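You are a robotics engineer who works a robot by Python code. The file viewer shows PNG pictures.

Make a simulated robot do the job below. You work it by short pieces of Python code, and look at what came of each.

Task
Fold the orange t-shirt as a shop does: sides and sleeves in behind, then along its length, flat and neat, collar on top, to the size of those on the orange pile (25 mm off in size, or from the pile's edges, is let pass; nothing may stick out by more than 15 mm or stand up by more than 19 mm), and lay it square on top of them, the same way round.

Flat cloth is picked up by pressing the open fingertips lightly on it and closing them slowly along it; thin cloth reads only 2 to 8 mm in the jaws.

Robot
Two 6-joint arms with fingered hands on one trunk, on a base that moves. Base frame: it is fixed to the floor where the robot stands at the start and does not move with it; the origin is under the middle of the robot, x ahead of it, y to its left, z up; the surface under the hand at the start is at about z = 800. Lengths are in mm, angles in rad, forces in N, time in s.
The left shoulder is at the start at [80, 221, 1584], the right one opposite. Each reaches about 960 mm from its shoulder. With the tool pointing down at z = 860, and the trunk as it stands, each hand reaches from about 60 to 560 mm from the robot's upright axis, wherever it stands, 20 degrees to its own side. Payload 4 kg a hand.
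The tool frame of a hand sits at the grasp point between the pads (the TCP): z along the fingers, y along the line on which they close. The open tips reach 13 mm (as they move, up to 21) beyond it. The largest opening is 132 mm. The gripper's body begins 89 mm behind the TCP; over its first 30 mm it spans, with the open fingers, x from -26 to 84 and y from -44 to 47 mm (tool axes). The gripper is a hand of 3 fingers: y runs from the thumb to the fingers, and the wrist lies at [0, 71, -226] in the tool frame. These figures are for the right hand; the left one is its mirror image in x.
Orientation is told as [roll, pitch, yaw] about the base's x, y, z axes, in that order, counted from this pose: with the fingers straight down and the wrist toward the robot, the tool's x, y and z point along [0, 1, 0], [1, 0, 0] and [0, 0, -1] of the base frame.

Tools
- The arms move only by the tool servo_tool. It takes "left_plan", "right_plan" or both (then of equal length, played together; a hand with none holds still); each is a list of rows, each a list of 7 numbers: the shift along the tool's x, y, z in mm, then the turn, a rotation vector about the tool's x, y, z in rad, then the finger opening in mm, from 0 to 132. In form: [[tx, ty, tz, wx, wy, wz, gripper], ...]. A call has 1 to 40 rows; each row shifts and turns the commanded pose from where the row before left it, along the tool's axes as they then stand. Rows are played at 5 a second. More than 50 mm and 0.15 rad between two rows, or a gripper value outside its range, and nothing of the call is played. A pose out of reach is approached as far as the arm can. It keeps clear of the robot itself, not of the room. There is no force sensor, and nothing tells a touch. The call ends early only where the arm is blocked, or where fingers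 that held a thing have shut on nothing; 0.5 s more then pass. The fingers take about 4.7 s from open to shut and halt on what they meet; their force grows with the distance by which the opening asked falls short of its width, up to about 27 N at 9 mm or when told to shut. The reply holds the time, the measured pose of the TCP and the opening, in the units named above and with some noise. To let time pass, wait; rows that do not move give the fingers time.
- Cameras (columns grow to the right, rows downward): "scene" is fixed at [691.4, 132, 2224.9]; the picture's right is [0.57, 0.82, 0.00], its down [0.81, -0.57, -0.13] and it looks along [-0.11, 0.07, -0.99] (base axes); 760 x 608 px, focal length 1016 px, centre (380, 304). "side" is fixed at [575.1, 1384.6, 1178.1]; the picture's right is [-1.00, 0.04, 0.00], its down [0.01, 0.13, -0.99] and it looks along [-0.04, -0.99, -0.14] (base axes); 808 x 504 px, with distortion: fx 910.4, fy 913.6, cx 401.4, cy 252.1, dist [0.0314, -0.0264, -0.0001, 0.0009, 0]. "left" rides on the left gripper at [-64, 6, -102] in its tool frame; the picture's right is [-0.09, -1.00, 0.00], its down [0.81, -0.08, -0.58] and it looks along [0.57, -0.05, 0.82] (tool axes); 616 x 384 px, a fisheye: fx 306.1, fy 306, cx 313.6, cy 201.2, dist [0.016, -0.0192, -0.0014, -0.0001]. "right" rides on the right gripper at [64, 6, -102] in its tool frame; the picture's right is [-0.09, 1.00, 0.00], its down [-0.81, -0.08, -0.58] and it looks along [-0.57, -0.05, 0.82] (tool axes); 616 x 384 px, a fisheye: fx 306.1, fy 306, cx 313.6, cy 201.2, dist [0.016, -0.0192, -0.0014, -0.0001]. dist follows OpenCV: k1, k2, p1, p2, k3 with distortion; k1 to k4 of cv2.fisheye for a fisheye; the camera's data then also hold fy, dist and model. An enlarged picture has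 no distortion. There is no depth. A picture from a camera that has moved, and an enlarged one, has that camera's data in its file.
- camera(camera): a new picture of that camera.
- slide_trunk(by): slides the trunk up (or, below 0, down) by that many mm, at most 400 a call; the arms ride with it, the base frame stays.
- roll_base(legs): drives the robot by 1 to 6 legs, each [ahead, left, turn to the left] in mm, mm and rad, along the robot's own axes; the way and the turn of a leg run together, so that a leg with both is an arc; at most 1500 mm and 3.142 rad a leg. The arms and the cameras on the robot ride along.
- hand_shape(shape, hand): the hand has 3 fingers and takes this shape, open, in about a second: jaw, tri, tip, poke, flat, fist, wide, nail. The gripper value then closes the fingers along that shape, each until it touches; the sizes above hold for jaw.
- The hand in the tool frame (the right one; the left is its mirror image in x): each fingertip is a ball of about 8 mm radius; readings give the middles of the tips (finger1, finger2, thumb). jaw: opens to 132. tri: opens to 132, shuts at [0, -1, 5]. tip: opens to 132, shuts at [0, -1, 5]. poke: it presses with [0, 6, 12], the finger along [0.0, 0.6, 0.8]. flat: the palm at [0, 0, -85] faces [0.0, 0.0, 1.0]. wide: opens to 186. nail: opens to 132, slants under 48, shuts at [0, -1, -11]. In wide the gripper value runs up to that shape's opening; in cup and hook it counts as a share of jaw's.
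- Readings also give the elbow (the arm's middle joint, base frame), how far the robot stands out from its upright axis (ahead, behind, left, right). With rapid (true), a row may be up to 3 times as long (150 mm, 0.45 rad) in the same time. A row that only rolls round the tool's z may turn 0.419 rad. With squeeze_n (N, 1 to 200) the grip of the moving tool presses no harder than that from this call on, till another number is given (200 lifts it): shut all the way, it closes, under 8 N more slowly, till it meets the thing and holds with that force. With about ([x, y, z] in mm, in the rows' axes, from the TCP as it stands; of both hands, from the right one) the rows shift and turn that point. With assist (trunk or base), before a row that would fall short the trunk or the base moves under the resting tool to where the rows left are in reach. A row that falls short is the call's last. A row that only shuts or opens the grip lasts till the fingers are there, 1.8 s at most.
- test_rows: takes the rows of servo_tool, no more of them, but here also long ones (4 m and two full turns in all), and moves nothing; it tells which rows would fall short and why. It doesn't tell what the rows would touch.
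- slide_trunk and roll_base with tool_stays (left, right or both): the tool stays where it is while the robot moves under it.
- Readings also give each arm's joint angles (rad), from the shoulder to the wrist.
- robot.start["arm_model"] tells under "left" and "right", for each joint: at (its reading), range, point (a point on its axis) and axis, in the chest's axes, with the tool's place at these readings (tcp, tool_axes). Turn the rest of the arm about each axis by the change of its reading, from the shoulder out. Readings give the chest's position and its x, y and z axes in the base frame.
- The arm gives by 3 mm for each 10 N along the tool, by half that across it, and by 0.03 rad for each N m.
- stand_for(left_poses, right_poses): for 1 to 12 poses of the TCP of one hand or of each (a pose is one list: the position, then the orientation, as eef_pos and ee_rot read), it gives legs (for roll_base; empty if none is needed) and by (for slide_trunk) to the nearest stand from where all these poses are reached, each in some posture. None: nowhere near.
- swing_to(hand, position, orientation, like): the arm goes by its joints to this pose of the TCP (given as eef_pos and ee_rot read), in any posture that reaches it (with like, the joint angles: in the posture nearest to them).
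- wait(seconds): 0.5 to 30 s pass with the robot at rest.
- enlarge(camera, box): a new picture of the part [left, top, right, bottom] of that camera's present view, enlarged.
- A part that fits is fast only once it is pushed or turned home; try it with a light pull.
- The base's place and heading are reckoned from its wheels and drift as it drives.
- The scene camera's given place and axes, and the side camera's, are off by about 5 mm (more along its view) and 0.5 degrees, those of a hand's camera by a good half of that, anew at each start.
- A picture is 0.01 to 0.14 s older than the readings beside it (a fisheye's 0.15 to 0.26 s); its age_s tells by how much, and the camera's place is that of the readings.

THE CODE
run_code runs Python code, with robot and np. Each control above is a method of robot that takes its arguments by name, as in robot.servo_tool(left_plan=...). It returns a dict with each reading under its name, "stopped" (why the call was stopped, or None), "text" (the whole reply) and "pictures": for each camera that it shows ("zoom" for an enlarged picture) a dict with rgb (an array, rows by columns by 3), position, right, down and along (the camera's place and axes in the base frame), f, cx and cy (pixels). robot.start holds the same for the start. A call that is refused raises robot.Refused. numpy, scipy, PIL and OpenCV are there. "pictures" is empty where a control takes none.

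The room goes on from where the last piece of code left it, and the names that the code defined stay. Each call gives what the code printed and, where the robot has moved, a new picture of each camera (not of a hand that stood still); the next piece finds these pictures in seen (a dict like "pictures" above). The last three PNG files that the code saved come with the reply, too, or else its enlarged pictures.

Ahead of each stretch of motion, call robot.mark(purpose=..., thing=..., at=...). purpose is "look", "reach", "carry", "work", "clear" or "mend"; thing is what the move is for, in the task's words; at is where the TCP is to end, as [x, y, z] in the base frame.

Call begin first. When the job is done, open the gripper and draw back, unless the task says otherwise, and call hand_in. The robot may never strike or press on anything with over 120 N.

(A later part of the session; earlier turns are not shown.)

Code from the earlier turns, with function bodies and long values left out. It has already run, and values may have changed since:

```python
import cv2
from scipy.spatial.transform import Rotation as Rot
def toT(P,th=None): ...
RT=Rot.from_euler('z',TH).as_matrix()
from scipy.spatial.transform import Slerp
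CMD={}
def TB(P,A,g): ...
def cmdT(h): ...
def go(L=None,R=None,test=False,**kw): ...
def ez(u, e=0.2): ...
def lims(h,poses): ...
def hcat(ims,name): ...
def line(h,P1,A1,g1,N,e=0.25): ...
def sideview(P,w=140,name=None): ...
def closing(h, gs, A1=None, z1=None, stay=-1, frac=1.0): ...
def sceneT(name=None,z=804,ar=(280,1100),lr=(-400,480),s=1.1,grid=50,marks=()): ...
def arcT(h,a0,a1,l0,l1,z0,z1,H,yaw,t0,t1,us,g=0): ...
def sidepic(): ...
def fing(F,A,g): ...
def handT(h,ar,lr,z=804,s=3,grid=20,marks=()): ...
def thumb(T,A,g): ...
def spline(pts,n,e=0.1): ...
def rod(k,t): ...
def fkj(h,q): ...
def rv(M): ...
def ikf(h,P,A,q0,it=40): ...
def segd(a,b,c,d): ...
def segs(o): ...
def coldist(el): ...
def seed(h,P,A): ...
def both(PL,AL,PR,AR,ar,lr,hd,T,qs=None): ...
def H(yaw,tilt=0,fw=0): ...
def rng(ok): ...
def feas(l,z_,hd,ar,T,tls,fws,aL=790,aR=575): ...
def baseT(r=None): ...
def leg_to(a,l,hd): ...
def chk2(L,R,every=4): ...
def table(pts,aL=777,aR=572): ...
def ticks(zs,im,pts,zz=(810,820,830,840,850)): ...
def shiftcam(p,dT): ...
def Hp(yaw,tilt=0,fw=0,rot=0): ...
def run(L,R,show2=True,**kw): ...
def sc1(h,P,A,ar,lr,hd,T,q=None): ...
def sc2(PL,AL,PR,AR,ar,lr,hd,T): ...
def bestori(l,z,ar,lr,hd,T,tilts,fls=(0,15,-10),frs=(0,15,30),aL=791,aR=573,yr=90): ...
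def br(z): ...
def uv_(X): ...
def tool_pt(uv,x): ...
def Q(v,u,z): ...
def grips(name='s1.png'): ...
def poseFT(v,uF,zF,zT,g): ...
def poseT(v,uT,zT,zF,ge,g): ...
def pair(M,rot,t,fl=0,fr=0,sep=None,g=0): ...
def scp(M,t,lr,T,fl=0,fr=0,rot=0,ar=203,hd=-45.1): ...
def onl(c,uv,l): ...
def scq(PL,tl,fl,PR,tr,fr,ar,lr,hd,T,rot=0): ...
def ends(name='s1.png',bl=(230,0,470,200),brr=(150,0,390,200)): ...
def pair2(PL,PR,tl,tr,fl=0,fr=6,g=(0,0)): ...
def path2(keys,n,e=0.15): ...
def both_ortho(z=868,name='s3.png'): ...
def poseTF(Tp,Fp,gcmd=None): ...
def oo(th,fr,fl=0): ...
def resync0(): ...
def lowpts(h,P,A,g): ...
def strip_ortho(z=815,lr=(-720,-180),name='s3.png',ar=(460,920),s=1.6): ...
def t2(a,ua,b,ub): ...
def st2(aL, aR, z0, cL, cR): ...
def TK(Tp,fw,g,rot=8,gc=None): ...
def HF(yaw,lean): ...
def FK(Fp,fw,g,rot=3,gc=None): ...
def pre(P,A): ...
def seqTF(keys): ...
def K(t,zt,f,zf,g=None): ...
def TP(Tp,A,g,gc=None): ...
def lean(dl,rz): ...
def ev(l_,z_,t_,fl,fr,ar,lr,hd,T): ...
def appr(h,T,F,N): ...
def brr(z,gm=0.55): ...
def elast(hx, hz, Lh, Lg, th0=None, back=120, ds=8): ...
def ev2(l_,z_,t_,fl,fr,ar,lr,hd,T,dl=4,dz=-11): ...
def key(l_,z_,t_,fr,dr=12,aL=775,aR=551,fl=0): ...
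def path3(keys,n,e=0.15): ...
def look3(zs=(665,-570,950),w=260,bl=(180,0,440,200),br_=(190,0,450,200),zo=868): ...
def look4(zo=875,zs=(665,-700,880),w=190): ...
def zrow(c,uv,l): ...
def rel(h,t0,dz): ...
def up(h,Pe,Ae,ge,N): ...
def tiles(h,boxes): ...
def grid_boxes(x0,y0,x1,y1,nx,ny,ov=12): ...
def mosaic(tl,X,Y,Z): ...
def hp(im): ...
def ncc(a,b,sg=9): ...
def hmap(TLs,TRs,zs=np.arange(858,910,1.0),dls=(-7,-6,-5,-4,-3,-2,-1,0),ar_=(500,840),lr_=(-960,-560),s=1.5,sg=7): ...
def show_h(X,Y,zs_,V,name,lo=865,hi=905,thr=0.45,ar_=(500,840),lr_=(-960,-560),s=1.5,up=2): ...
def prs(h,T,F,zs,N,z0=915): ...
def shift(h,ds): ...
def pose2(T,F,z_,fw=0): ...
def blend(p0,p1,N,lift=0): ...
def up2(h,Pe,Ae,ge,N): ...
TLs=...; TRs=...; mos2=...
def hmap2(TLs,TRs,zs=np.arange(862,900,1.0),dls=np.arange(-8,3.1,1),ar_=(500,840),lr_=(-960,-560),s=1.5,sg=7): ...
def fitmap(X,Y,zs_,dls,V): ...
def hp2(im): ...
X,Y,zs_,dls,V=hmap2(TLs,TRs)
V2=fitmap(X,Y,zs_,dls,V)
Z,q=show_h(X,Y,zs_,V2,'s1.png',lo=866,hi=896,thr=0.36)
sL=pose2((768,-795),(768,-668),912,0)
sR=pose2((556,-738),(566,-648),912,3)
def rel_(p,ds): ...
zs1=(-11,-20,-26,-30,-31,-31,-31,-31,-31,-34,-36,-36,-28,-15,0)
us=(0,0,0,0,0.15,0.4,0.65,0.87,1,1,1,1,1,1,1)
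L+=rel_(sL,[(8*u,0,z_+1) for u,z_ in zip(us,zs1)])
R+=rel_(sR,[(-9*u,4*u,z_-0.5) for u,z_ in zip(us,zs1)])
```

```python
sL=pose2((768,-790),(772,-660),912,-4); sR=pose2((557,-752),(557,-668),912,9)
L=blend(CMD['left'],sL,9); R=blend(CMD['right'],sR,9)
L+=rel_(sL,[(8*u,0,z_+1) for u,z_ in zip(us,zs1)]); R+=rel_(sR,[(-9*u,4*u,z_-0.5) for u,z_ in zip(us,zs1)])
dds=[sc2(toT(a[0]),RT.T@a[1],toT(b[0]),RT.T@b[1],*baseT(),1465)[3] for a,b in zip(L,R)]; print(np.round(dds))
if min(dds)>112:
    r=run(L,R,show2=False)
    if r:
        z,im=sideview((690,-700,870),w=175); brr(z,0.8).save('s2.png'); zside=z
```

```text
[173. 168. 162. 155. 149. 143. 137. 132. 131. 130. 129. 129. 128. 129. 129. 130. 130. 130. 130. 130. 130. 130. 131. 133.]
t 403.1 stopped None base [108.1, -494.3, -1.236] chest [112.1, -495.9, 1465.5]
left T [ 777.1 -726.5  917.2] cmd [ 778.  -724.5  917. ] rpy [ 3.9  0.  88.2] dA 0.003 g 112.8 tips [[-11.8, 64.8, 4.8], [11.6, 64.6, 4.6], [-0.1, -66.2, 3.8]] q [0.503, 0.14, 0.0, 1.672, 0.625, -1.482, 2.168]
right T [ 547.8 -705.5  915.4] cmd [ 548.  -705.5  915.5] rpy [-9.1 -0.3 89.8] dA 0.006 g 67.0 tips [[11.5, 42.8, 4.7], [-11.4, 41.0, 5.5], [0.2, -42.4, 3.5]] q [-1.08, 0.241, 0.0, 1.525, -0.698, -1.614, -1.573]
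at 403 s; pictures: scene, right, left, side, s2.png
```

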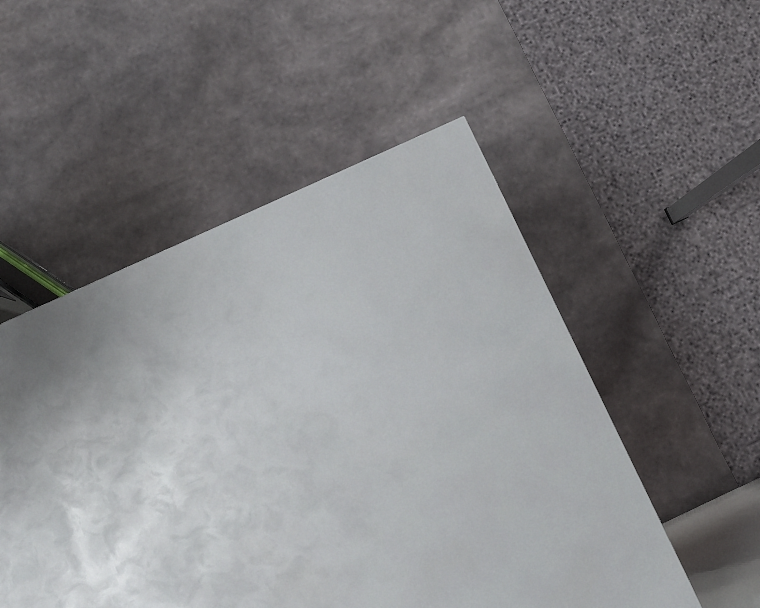

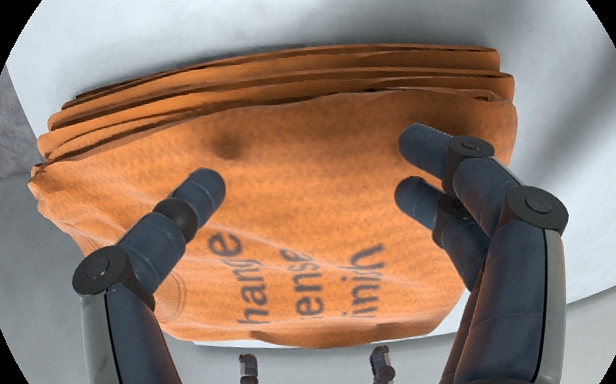

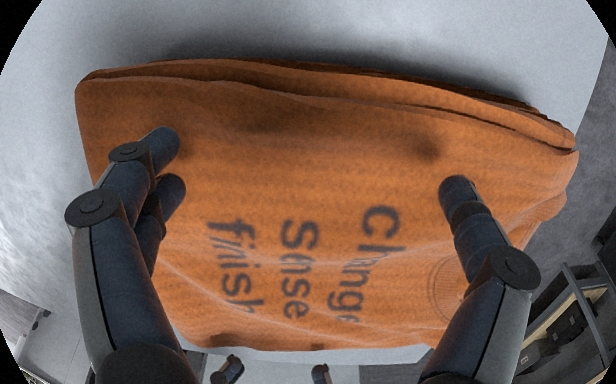

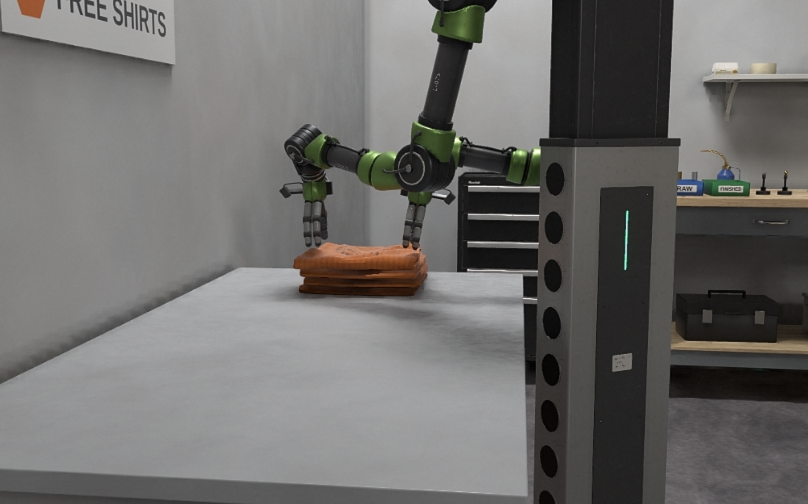

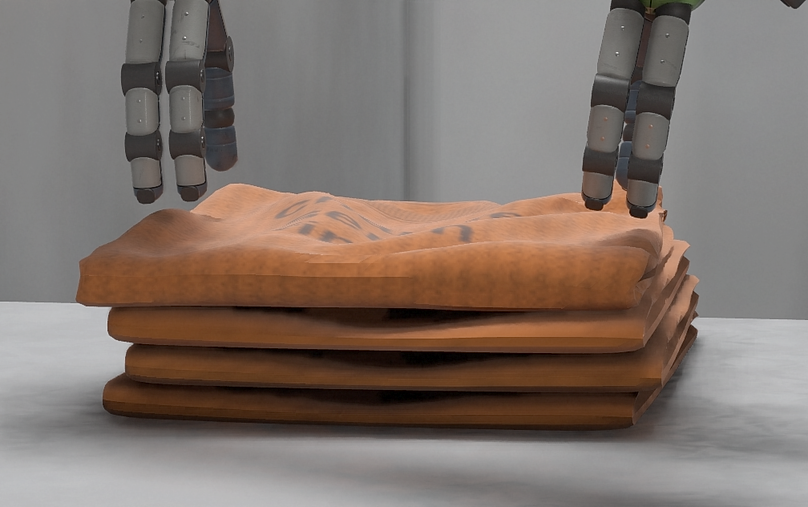

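```python
pz=(-10,-19,-26,-31,-34,-35.5,-35.5,-35.5,-27,-13,0)
aL=pose2((794,-728),(796,-660),912,-4); aR=pose2((600,-730),(596,-622),912,12)
bL=pose2((722,-790),(723,-645),912,-3); bR=pose2((566,-886),(563,-800),912,6)
L=blend(CMD['left'],aL,8,4)+rel_(aL,[(0,0,z_) for z_ in pz]); R=blend(CMD['right'],aR,8,4)+rel_(aR,[(0,0,z_+1.5*(z_<-20)) for z_ in pz])
L2=blend(aL,bL,13,6); R2=blend(aR,bR,10,6); L2=L2[:]; R2+= [bR]*3
# the left hand waits for the right one to make room
L2=[ (p[0],p[1],p[2]) for p in L2]
L2+=rel_(bL,[(0,0,z_) for z_ in pz[:8]]); R2+=rel_(bR,[(0,0,z_+1.5*(z_<-20)) for z_ in pz[:8]])
dds=[sc2(toT(a[0]),RT.T@a[1],toT(b[0]),RT.T@b[1],*baseT(),1465)[3] for a,b in zip(L+L2,R+R2)]; print(np.round(dds),len(L+L2))
```

```text
[132. 128. 124. 119. 115. 111. 107. 105. 104. 103. 103. 103. 103. 103. 103. 103. 103. 104. 105. 110. 123. 138. 155. 170. 185. 200. 214. 224. 222. 215. 211.
 210. 210. 210. 210. 210. 210. 210. 210. 210.] 40
at 403 s; pictures: none, as the robot has not moved
```

```python
aL=pose2((794,-728),(797,-660),912,-6); aR=pose2((620,-715),(595,-622),912,12)
L=blend(CMD['left'],aL,7,4)+rel_(aL,[(0,0,z_) for z_ in pz]); R=blend(CMD['right'],aR,7,4)+rel_(aR,[(0,0,z_+1.5*(z_<-20)) for z_ in pz])
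L2=blend(aL,bL,13,6); R2=blend(aR,bR,10,6)+[bR]*3
L2+=rel_(bL,[(0,0,z_) for z_ in pz[:8]]); R2+=rel_(bR,[(0,0,z_+1.5*(z_<-20)) for z_ in pz[:8]])
sc_=np.array([sc2(toT(a[0]),RT.T@a[1],toT(b[0]),RT.T@b[1],*baseT(),1465)[1:] for a,b in zip(L+L2,R+R2)]); print(sc_.min(0))
if sc_[:,2].min()>113:
    robot.mark(purpose='work',thing='orange t-shirt, press the ridges flat',at=R2[-1][0].tolist())
    r=run(L+L2,R+R2,show2=False)
    if r:
        z,im=sideview((690,-700,870),w=175); brr(z,0.8).save('s2.png'); zside=z
```

```text
[  4.5006   4.1017 101.5286]
at 403 s; pictures: none, as the robot has not moved
```

```python
aL=pose2((722,-788),(794,-688),912,0); bL=pose2((598,-622),(724,-642),912,0); aR=pose2((566,-886),(566,-797),912,4)
vR=TB((530,-790,1035),H(90,0,8),132)
L=blend(CMD['left'],aL,8,4)+rel_(aL,[(0,0,z_) for z_ in pz]); R=blend(CMD['right'],aR,8,6)+rel_(aR,[(0,0,z_+1.0*(z_<-20)) for z_ in pz])
L2=blend(aL,bL,11,6)+rel_(bL,[(0,0,z_) for z_ in pz[:8]]); R2=blend(aR,vR,15); R2+=[vR]*(len(L2)-len(R2))
sc_=np.array([sc2(toT(a[0]),RT.T@a[1],toT(b[0]),RT.T@b[1],*baseT(),1465)[1:] for a,b in zip(L+L2,R+R2)]); print(sc_.min(0)); print(sc_[:,2].round(),sc_[:,0].round(1))
if sc_[:,2].min()>113 and sc_[:,:2].min()>0:
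    robot.mark(purpose='work',thing='orange t-shirt, press the ridges flat',at=L2[-1][0].tolist())
    r=run(L+L2,R+R2,show2=False)
    if r:
        z,im=sideview((690,-700,870),w=175); brr(z,0.8).save('s2.png'); zside=z
```

```text
[ -4.2154   2.3493 137.6616]
[138. 151. 163. 176. 189. 200. 211. 215. 214. 214. 214. 214. 214. 214. 214. 214. 214. 214. 215. 215. 216. 216. 216. 217. 218. 220. 221. 222. 223. 225. 230.
 234. 237. 239. 239. 240. 240. 240.] [ 5.1  4.7  4.2  3.8  3.4  3.   2.6  2.5  2.7  2.9  3.   3.2  3.2  3.3  3.3  3.3  3.1  2.8  2.5  2.3  1.6  0.7 -0.2 -1.  -1.8 -2.5 -3.2 -3.8 -4.1 -4.2 -4.
 -3.7 -3.5 -3.4 -3.3 -3.3 -3.3 -3.3]
at 403 s; pictures: none, as the robot has not moved
```

```python
bL=pose2((712,-738),(724,-640),912,0); cL=pose2((616,-718),(597,-620),912,0)
pz2=(-12,-22,-29,-33.5,-35.5,-35.5,-26,-12,0)
L=blend(CMD['left'],aL,8,4)+rel_(aL,[(0,0,z_) for z_ in pz2]); R=blend(CMD['right'],aR,8,6)+rel_(aR,[(0,0,z_+1.0*(z_<-20)) for z_ in pz2])
L+=blend(aL,bL,7,4)+rel_(bL,[(0,0,z_) for z_ in pz2]); vR=TB((520,-815,1035),H(90,0,8),132); R+=blend(aR,vR,16)
L3=blend(bL,cL,7,4)+rel_(cL,[(0,0,z_) for z_ in pz2]); 
sc_=np.array([sc2(toT(a[0]),RT.T@a[1],toT(b[0]),RT.T@b[1],*baseT(),1465)[1:] for a,b in zip(L+L3,R+[vR]*len(L3))]); print(sc_.min(0),len(L),len(R)); print(sc_[:,2].round(),sc_[:,0].round(1))
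if sc_[:,2].min()>113 and sc_[:,:2].min()>0:
    robot.mark(purpose='work',thing='orange t-shirt, press the ridges flat',at=L3[-1][0].tolist())
    r=run(L,R,show2=False)
    if r and not r['stopped']: r=run(L3,None,show2=False)
    if r:
        z,im=sideview((690,-700,870),w=175); brr(z,0.8).save('s2.png'); zside=z
```

```text
[  0.4721   2.6102 137.6616] 33 33
[138. 151. 163. 176. 189. 200. 211. 215. 214. 214. 214. 214. 214. 214. 214. 214. 215. 216. 218. 221. 223. 227. 231. 235. 242. 249. 255. 261. 266. 270. 271.
 269. 267. 264. 253. 240. 229. 219. 212. 209. 214. 218. 221. 222. 223. 223. 220. 214. 209.] [5.1 4.7 4.2 3.8 3.4 3.  2.6 2.5 2.7 3.  3.1 3.2 3.3 3.3 3.  2.7 2.5 2.6 3.  3.4 3.8 4.3 4.8 5.  5.3 5.5 5.7 5.8 5.8 5.8 5.6 5.3 5.  5.1 5.5 4.3 3.  1.7 0.8
 0.6 0.5 0.5 0.5 0.5 0.5 0.5 0.5 0.5 0.6]
t 410.2 stopped None base [108.1, -494.3, -1.236] chest [111.7, -495.9, 1465.5]
left T [ 716.6 -690.8  916.2] cmd [ 718.1 -688.5  916. ] rpy [ 0.2  0.2 83. ] dA 0.004 g 83.2 tips [[-12.4, 49.3, 4.8], [12.1, 48.8, 5.5], [0.1, -49.1, 3.8]] q [0.489, -0.065, 0.0, 1.902, 0.625, -1.504, 2.082]
right T [ 519.1 -815.3 1034.6] cmd [ 520. -815. 1035.] rpy [-8.2 -0.2 89.8] dA 0.006 g 131.7 tips [[11.8, 74.5, 4.8], [-12.0, 73.5, 4.1], [0.3, -74.5, 4.8]] q [-0.84, 0.284, 0.0, 1.826, -0.66, -1.751, -1.976]
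t 413.9 stopped None base [108.1, -494.3, -1.236] chest [111.1, -495.4, 1465.5]
left T [ 605.4 -670.4  916.2] cmd [ 606.4 -668.5  916. ] rpy [  0.1   0.1 101.2] dA 0.005 g 83.2 tips [[-12.4, 49.3, 4.8], [12.1, 48.8, 5.5], [0.1, -49.1, 3.8]] q [0.251, -0.38, 0.0, 2.176, 0.382, -1.204, 2.543]
right T [ 519.2 -815.6 1034.7] cmd [ 520. -815. 1035.] rpy [-8.2 -0.2 89.8] dA 0.006 g 131.7 tips [[11.8, 74.5, 4.8], [-12.0, 73.5, 4.1], [0.3, -74.5, 4.8]] q [-0.838, 0.286, 0.0, 1.822, -0.658, -1.749, -1.976]
at 414 s; pictures: scene, right, left, side, s2.png
```

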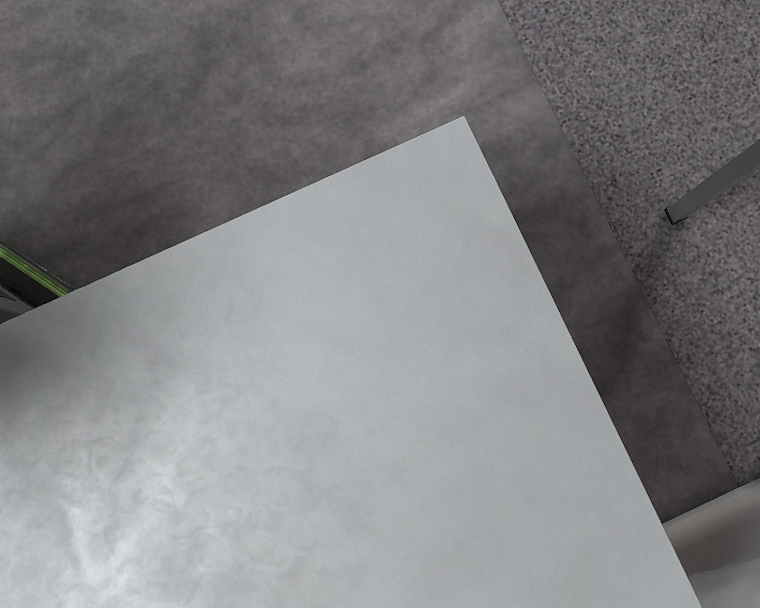

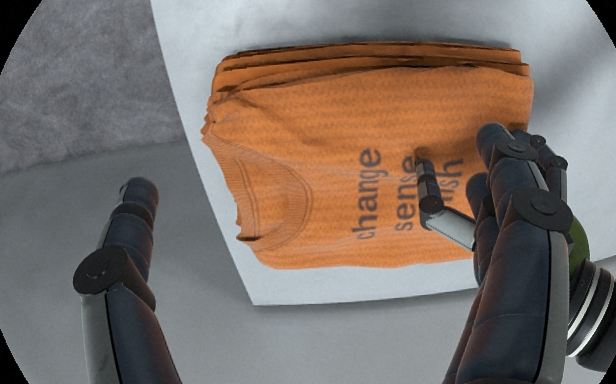

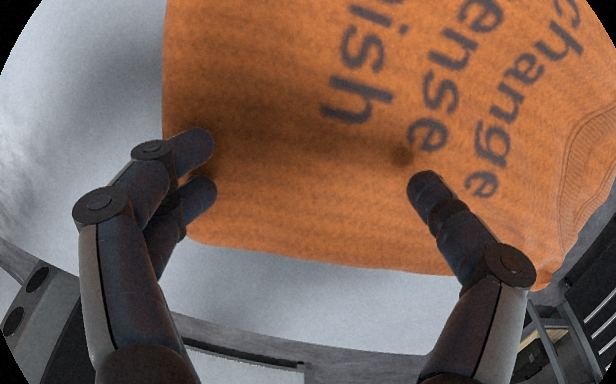

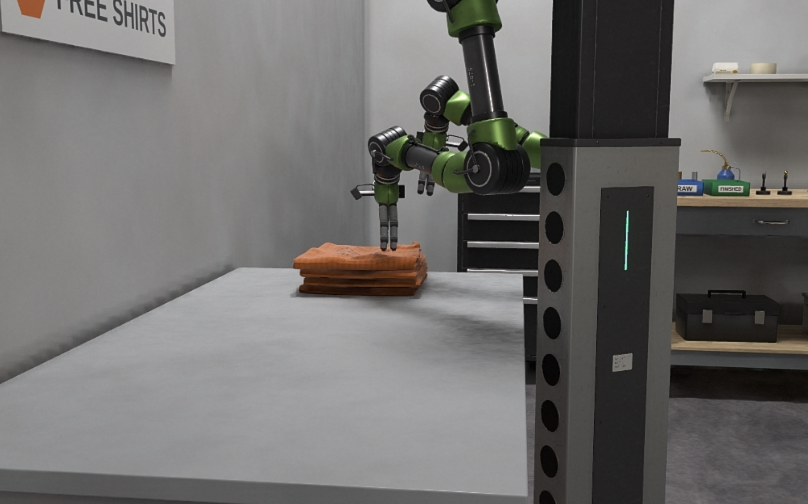

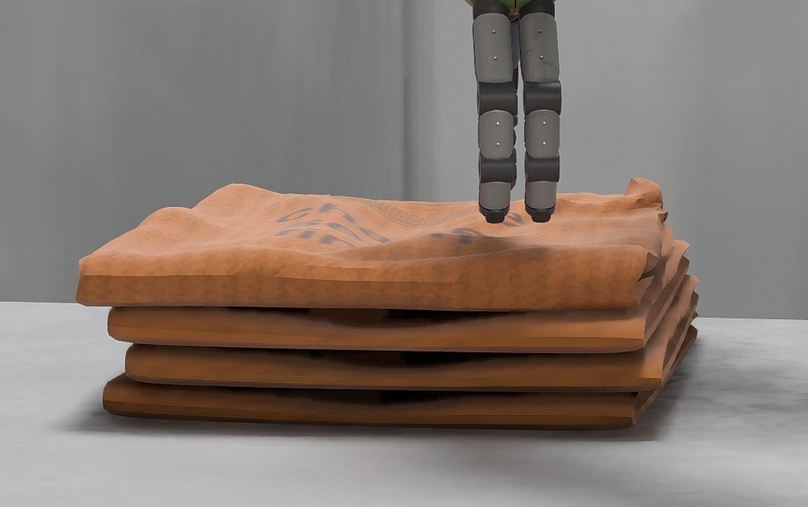

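```python
P,A,g=cmdT('left'); N=12
pts=spline([P,P+[25,-10,45],(715,-725,1012),(788,-755,1035)],N,e=0.25); sl=Slerp([0,1],Rot.from_matrix([A,H(90,0,0)]))
L=[TB(p,sl(min(1,float(ez((i+1)/N,0.2)))).as_matrix(),g+(132-g)*min(1,(i+1)/10)) for i,p in enumerate(pts)]
robot.mark(purpose='clear',thing='orange t-shirt',at=L[-1][0].tolist())
r=run(L,None,show2=False)
if r:
    z,im=sideview((690,-700,870),w=175); brr(z,0.8).save('s2.png'); zside=z
    TLs=tiles('left',grid_boxes(125,40,495,300,3,2)); TRs=tiles('right',grid_boxes(185,35,545,285,3,2))
    mos2(880,'s3.png')
    X,Y,zs_,dls,V=hmap2(TLs,TRs,dls=np.arange(-9,5.1,1)); V2=fitmap(X,Y,zs_,dls,V)
    Z,q=show_h(X,Y,zs_,V2,'s1.png',lo=866,hi=896,thr=0.36); print(np.percentile(Z[q>0.42],[5,25,50,75,95,99]))
    print(toT(TLs[0]['position']),toT(TRs[0]['position']))
```

```text
t 416.7 stopped None base [108.1, -494.3, -1.236] chest [112.1, -496.5, 1465.5]
left T [ 786.9 -757.1 1035.4] cmd [ 788. -755. 1035.] rpy [ 0.2 -0.1 90.1] dA 0.004 g 132.1 tips [[-12.3, 74.3, 5.7], [11.9, 73.7, 5.1], [-0.1, -75.1, 4.3]] q [0.436, 0.257, 0.0, 1.878, 0.552, -1.663, 2.381]
right T [ 519.4 -815.6 1034.6] cmd [ 520. -815. 1035.] rpy [-8.2 -0.2 89.8] dA 0.006 g 131.7 tips [[11.8, 74.5, 4.8], [-12.0, 73.5, 4.1], [0.3, -74.5, 4.8]] q [-0.84, 0.283, 0.0, 1.827, -0.66, -1.751, -1.976]
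dl fit [-0.809   0.0297  0.0036]
[871. 878. 882. 886. 890. 894.]
[ 851.7762 -750.8628 1137.8   ] [ 441.4238 -809.6357 1125.9   ]
at 417 s; pictures: scene, left, side, s2.png, s3.png, s1.png
```

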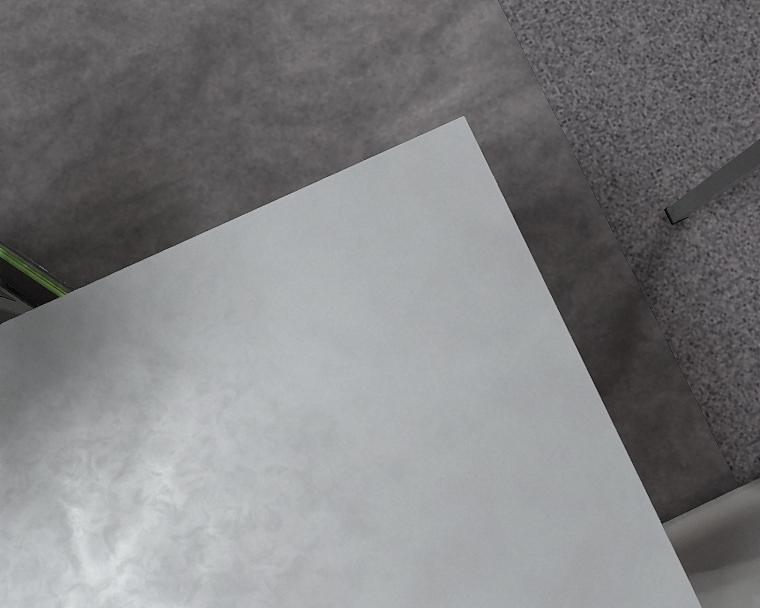

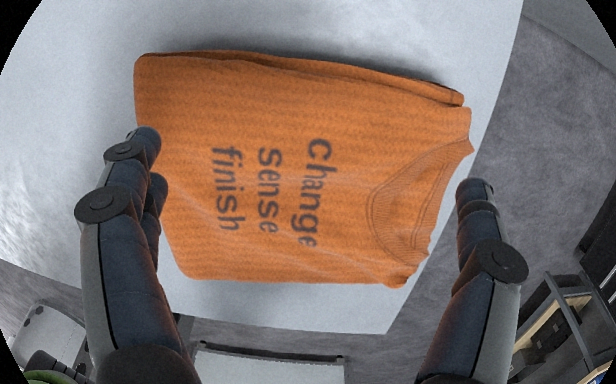

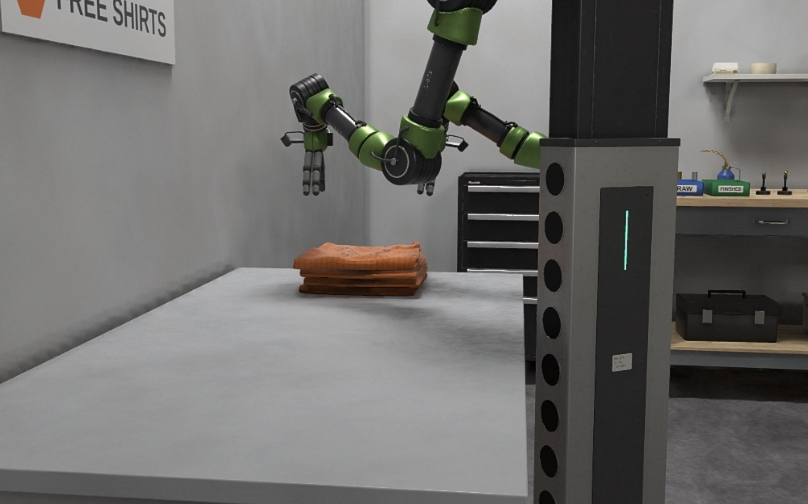

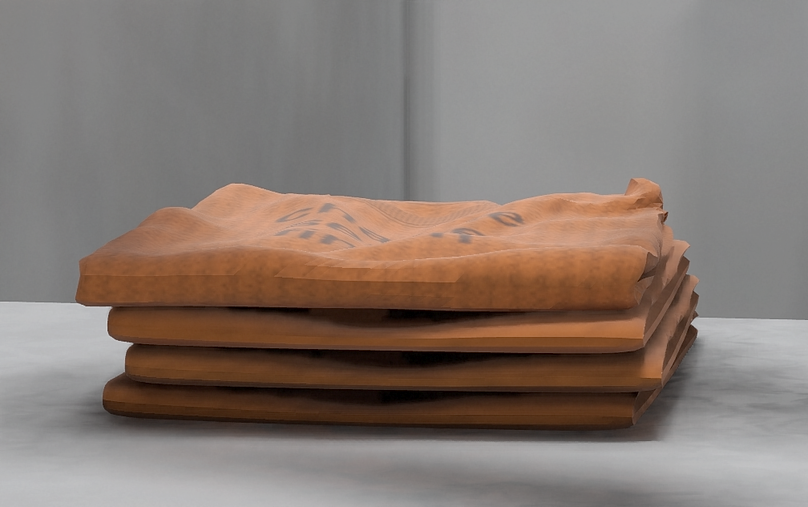

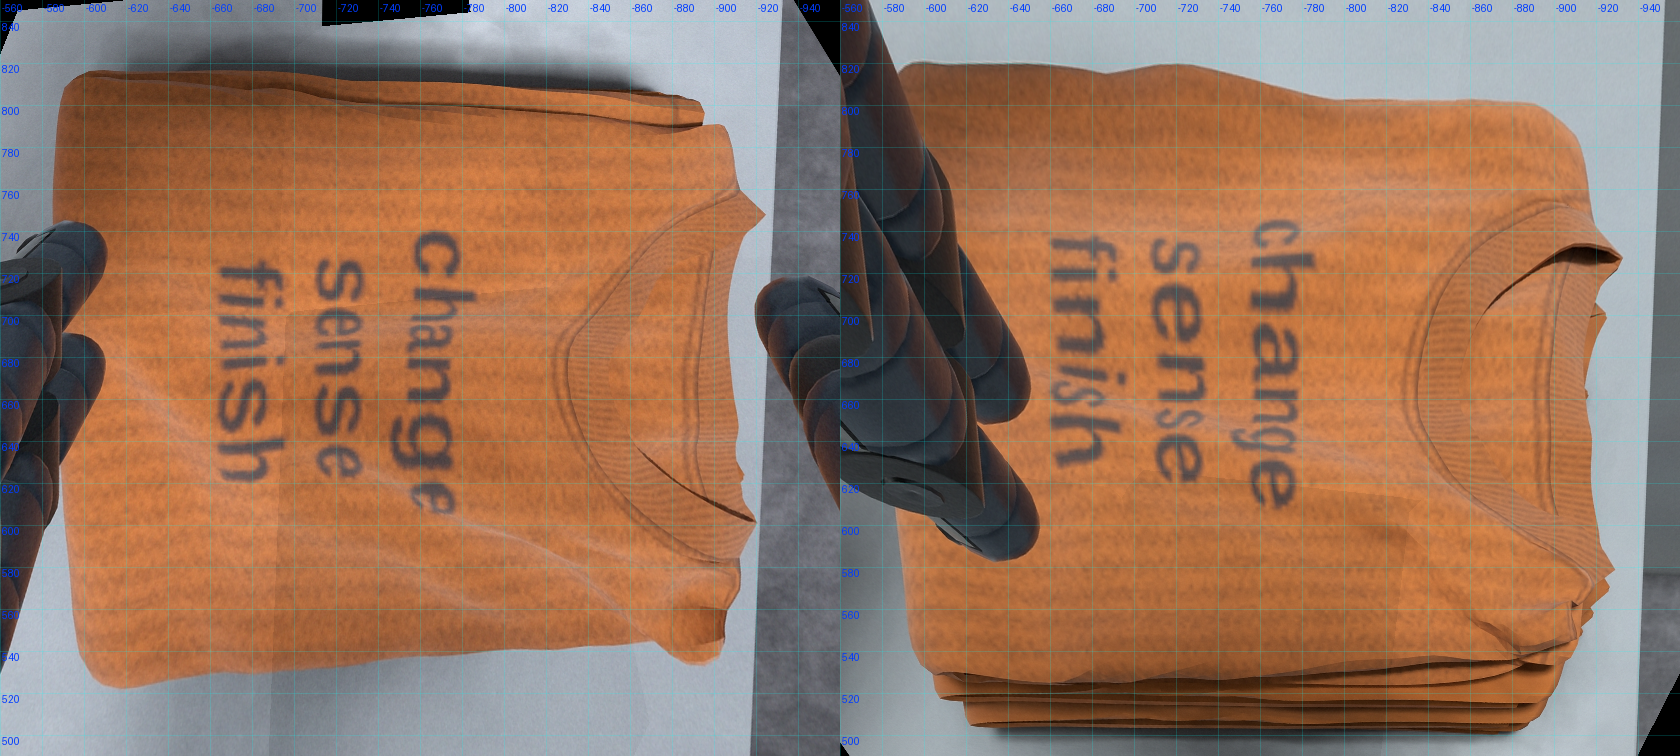

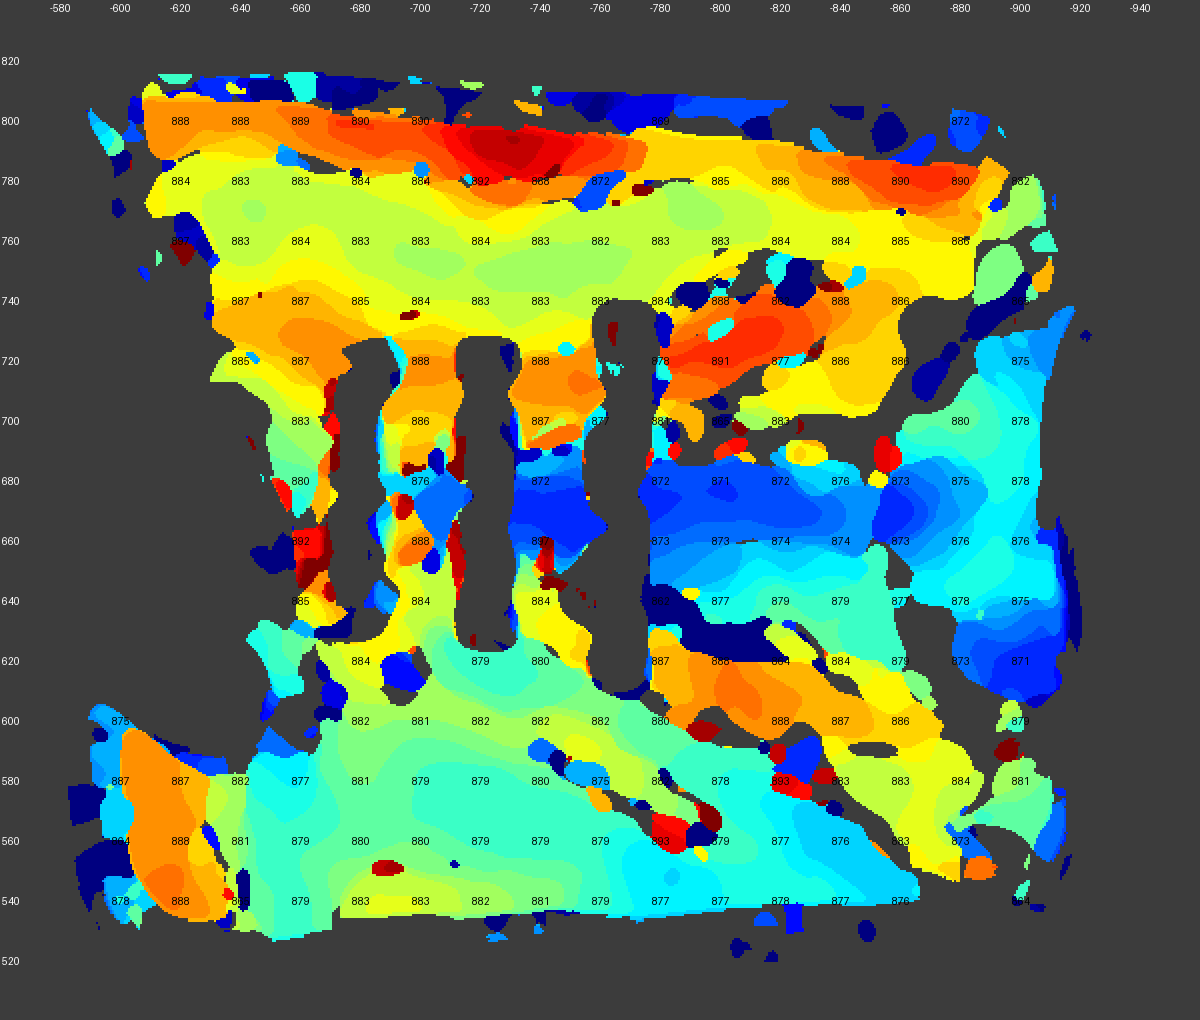

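```python
aL=pose2((780,-868),(787,-735),912,0); aR=pose2((549,-892),(603,-808),912,4)
L=blend(CMD['left'],aL,8)+rel_(aL,[(0,0,z_) for z_ in pz]); R=blend(CMD['right'],aR,8)+rel_(aR,[(0,0,z_+0.5*(z_<-20)) for z_ in pz])
vL=TB((788,-755,1045),H(90,0,0),132); vR=TB((535,-765,1045),H(90,0,8),132)
L+=blend(aL,vL,10); R+=blend(aR,vR,10)
sc_=np.array([sc2(toT(a[0]),RT.T@a[1],toT(b[0]),RT.T@b[1],*baseT(),1465)[1:] for a,b in zip(L,R)]); print(sc_.min(0))
if sc_[:,2].min()>113 and sc_[:,:2].min()>0:
    robot.mark(purpose='work',thing='orange t-shirt, press the last peaks flat',at=R[16][0].tolist())
    r=run(L[:16],R[:16],show2=False)
    robot.mark(purpose='clear',thing='orange t-shirt',at=R[-1][0].tolist())
    if r and not r['stopped']: r=run(L[16:],R[16:],show2=False)
    if r:
        z,im=sideview((690,-700,870),w=175); brr(z,0.8).save('s2.png'); zside=z
        TLs=tiles('left',grid_boxes(125,40,495,300,3,2)); TRs=tiles('right',grid_boxes(140,25,500,280,3,2))
        mos2(880,'s3.png')
        X,Y,zs_,dls,V=hmap2(TLs,TRs,dls=np.arange(-9,5.1,1)); V2=fitmap(X,Y,zs_,dls,V)
        Z,q=show_h(X,Y,zs_,V2,'s1.png',lo=866,hi=896,thr=0.36); print(np.percentile(Z[q>0.42],[5,25,50,75,95,99]))
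        print(toT(TLs[0]['position']),toT(TRs[0]['position']))
```

```text
[  3.2518   1.8605 167.6378]
t 420.1 stopped None base [108.1, -494.3, -1.236] chest [111.8, -496.4, 1465.6]
left T [ 783.2 -803.   882.4] cmd [ 783.5 -801.   880.5] rpy [-0.2 -0.2 87.3] dA 0.008 g 115.8 tips [[-11.5, 66.6, 4.8], [12.5, 67.1, 4.9], [0.3, -67.5, 3.6]] q [0.354, 0.237, 0.0, 1.445, 0.56, -1.258, 2.164]
right T [ 575.8 -850.1  882.3] cmd [ 576.3 -849.6  881. ] rpy [-3.4 -2.2 57.2] dA 0.002 g 82.1 tips [[12.5, 50.0, 4.9], [-12.5, 49.2, 4.8], [0.6, -50.1, 3.7]] q [-0.803, 0.571, 0.0, 0.939, -0.644, -1.67, -1.241]
t 423.2 stopped None base [108.1, -494.3, -1.236] chest [112.3, -496.2, 1465.5]
left T [ 787.3 -757.  1044.7] cmd [ 788. -755. 1045.] rpy [ 0.1  0.2 90. ] dA 0.004 g 129.9 tips [[-11.8, 73.4, 5.4], [11.4, 73.6, 5.1], [0.2, -75.3, 4.4]] q [0.438, 0.265, 0.0, 1.894, 0.559, -1.681, 2.391]
right T [ 534.4 -764.9 1044.7] cmd [ 535. -765. 1045.] rpy [-8.  -0.1 89.9] dA 0.003 g 131.7 tips [[11.6, 74.6, 4.7], [-12.2, 73.5, 5.6], [-0.8, -75.3, 3.8]] q [-0.953, 0.312, 0.0, 1.817, -0.707, -1.827, -1.915]
dl fit [0.3404 0.0279 0.014 ]
[870. 879. 883. 886. 890. 896.]
[ 852.1281 -749.9875 1147.3   ] [ 456.5952 -759.0919 1136.3   ]
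at 423 s; pictures: scene, right, left, side, s2.png, s3.png, s1.png
```

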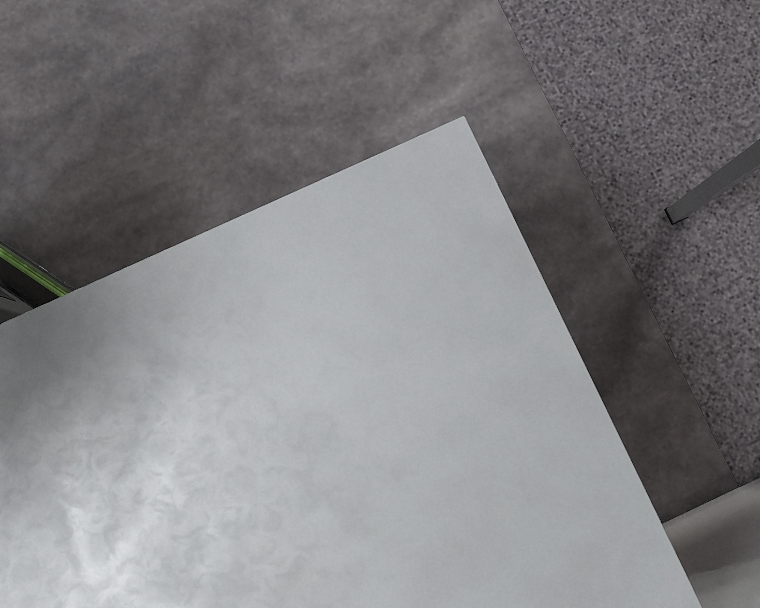

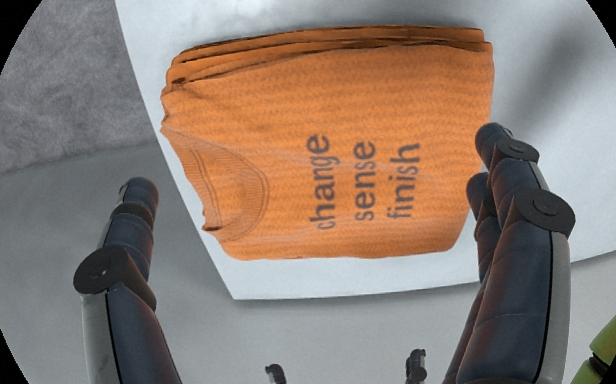

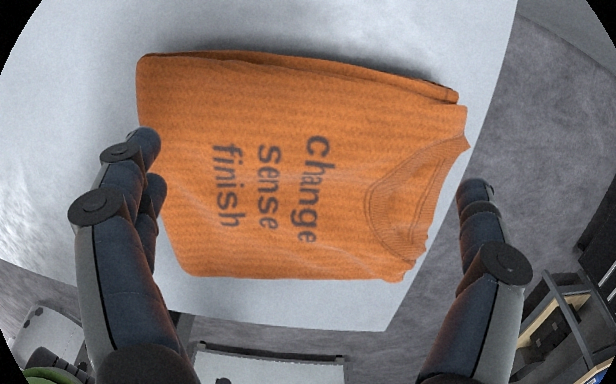

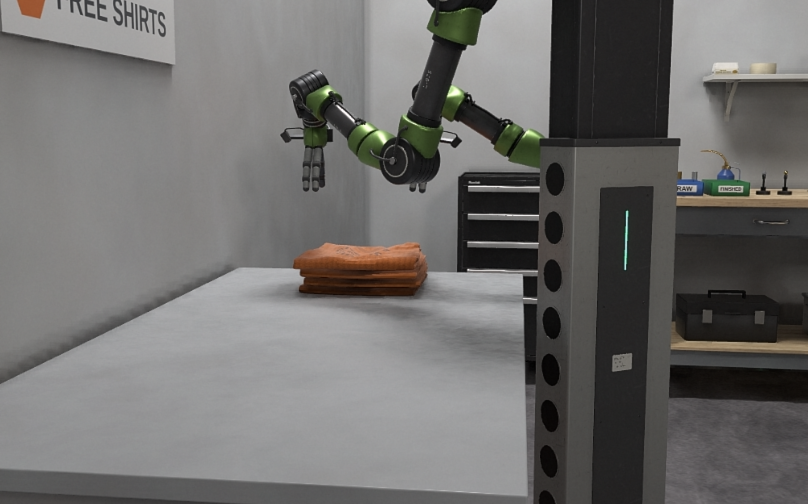

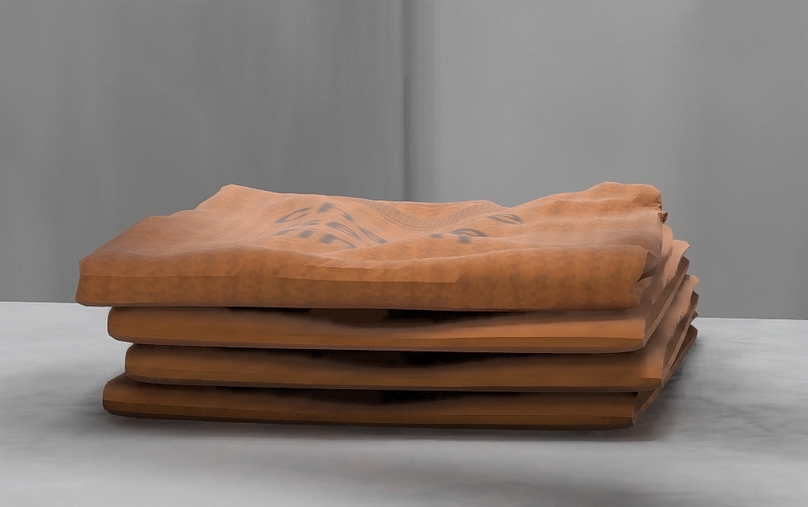

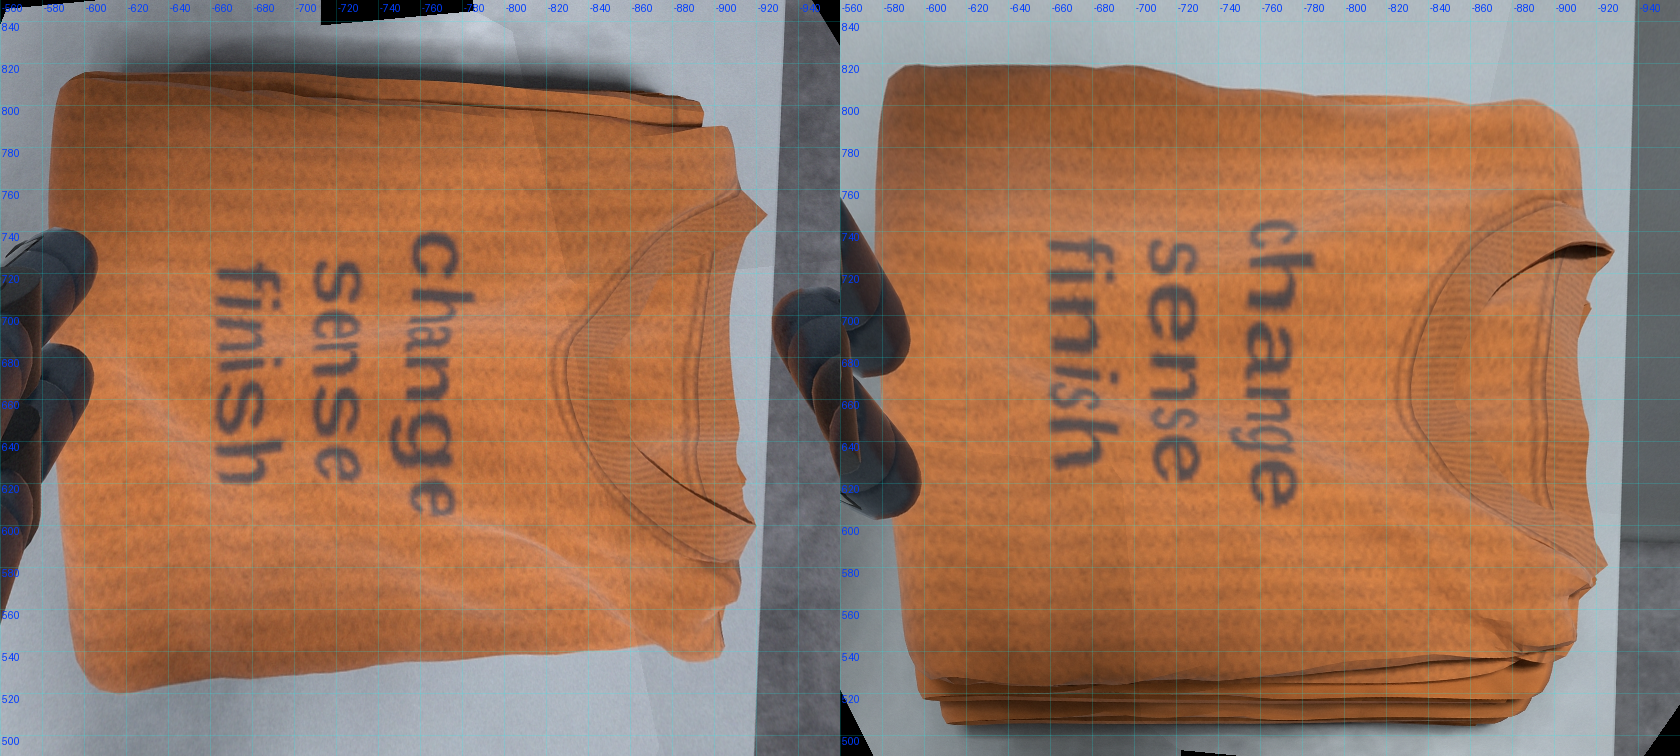

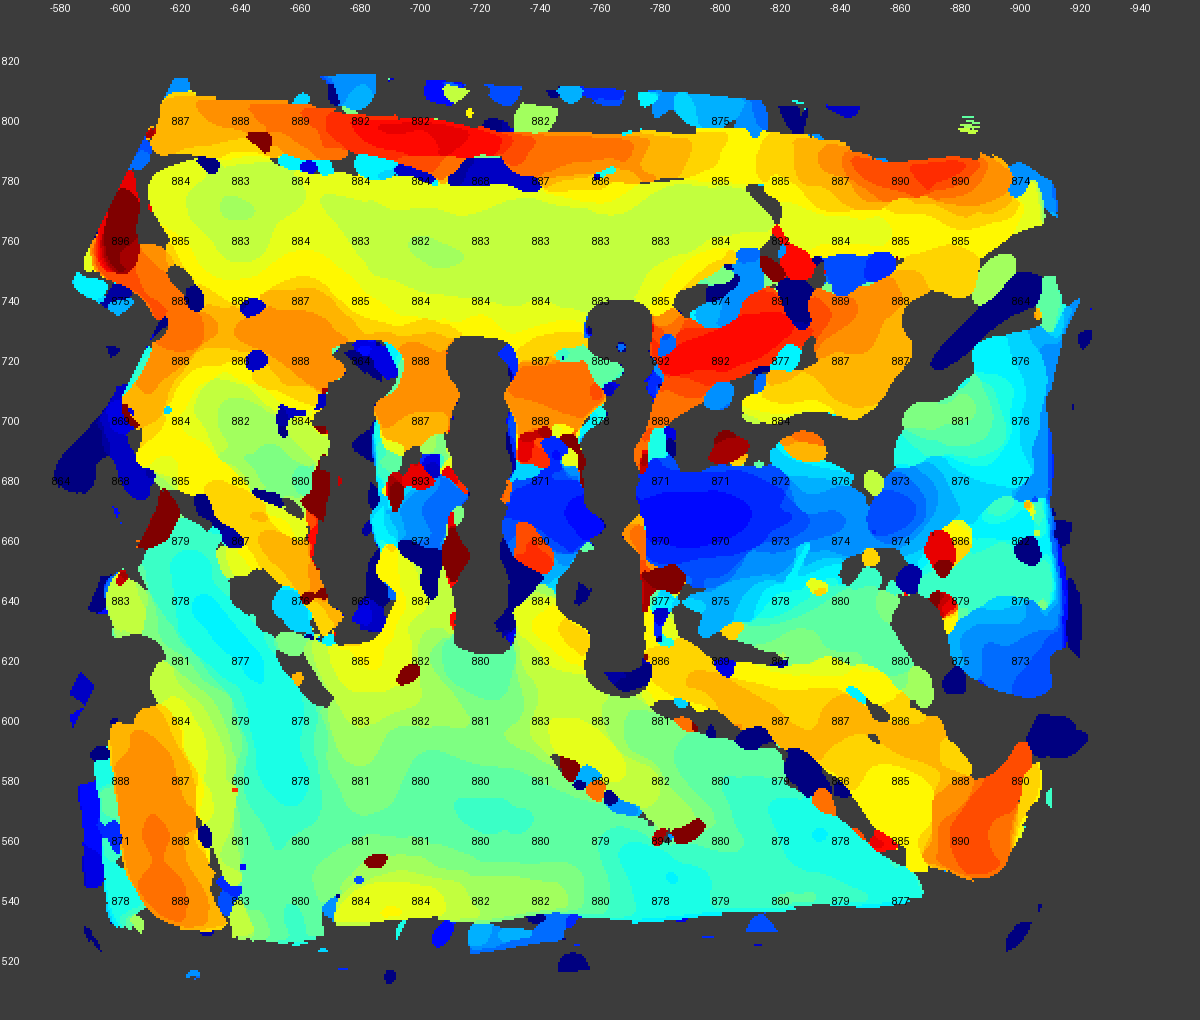

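Request:
hand_in()

```text
Handed in.
```

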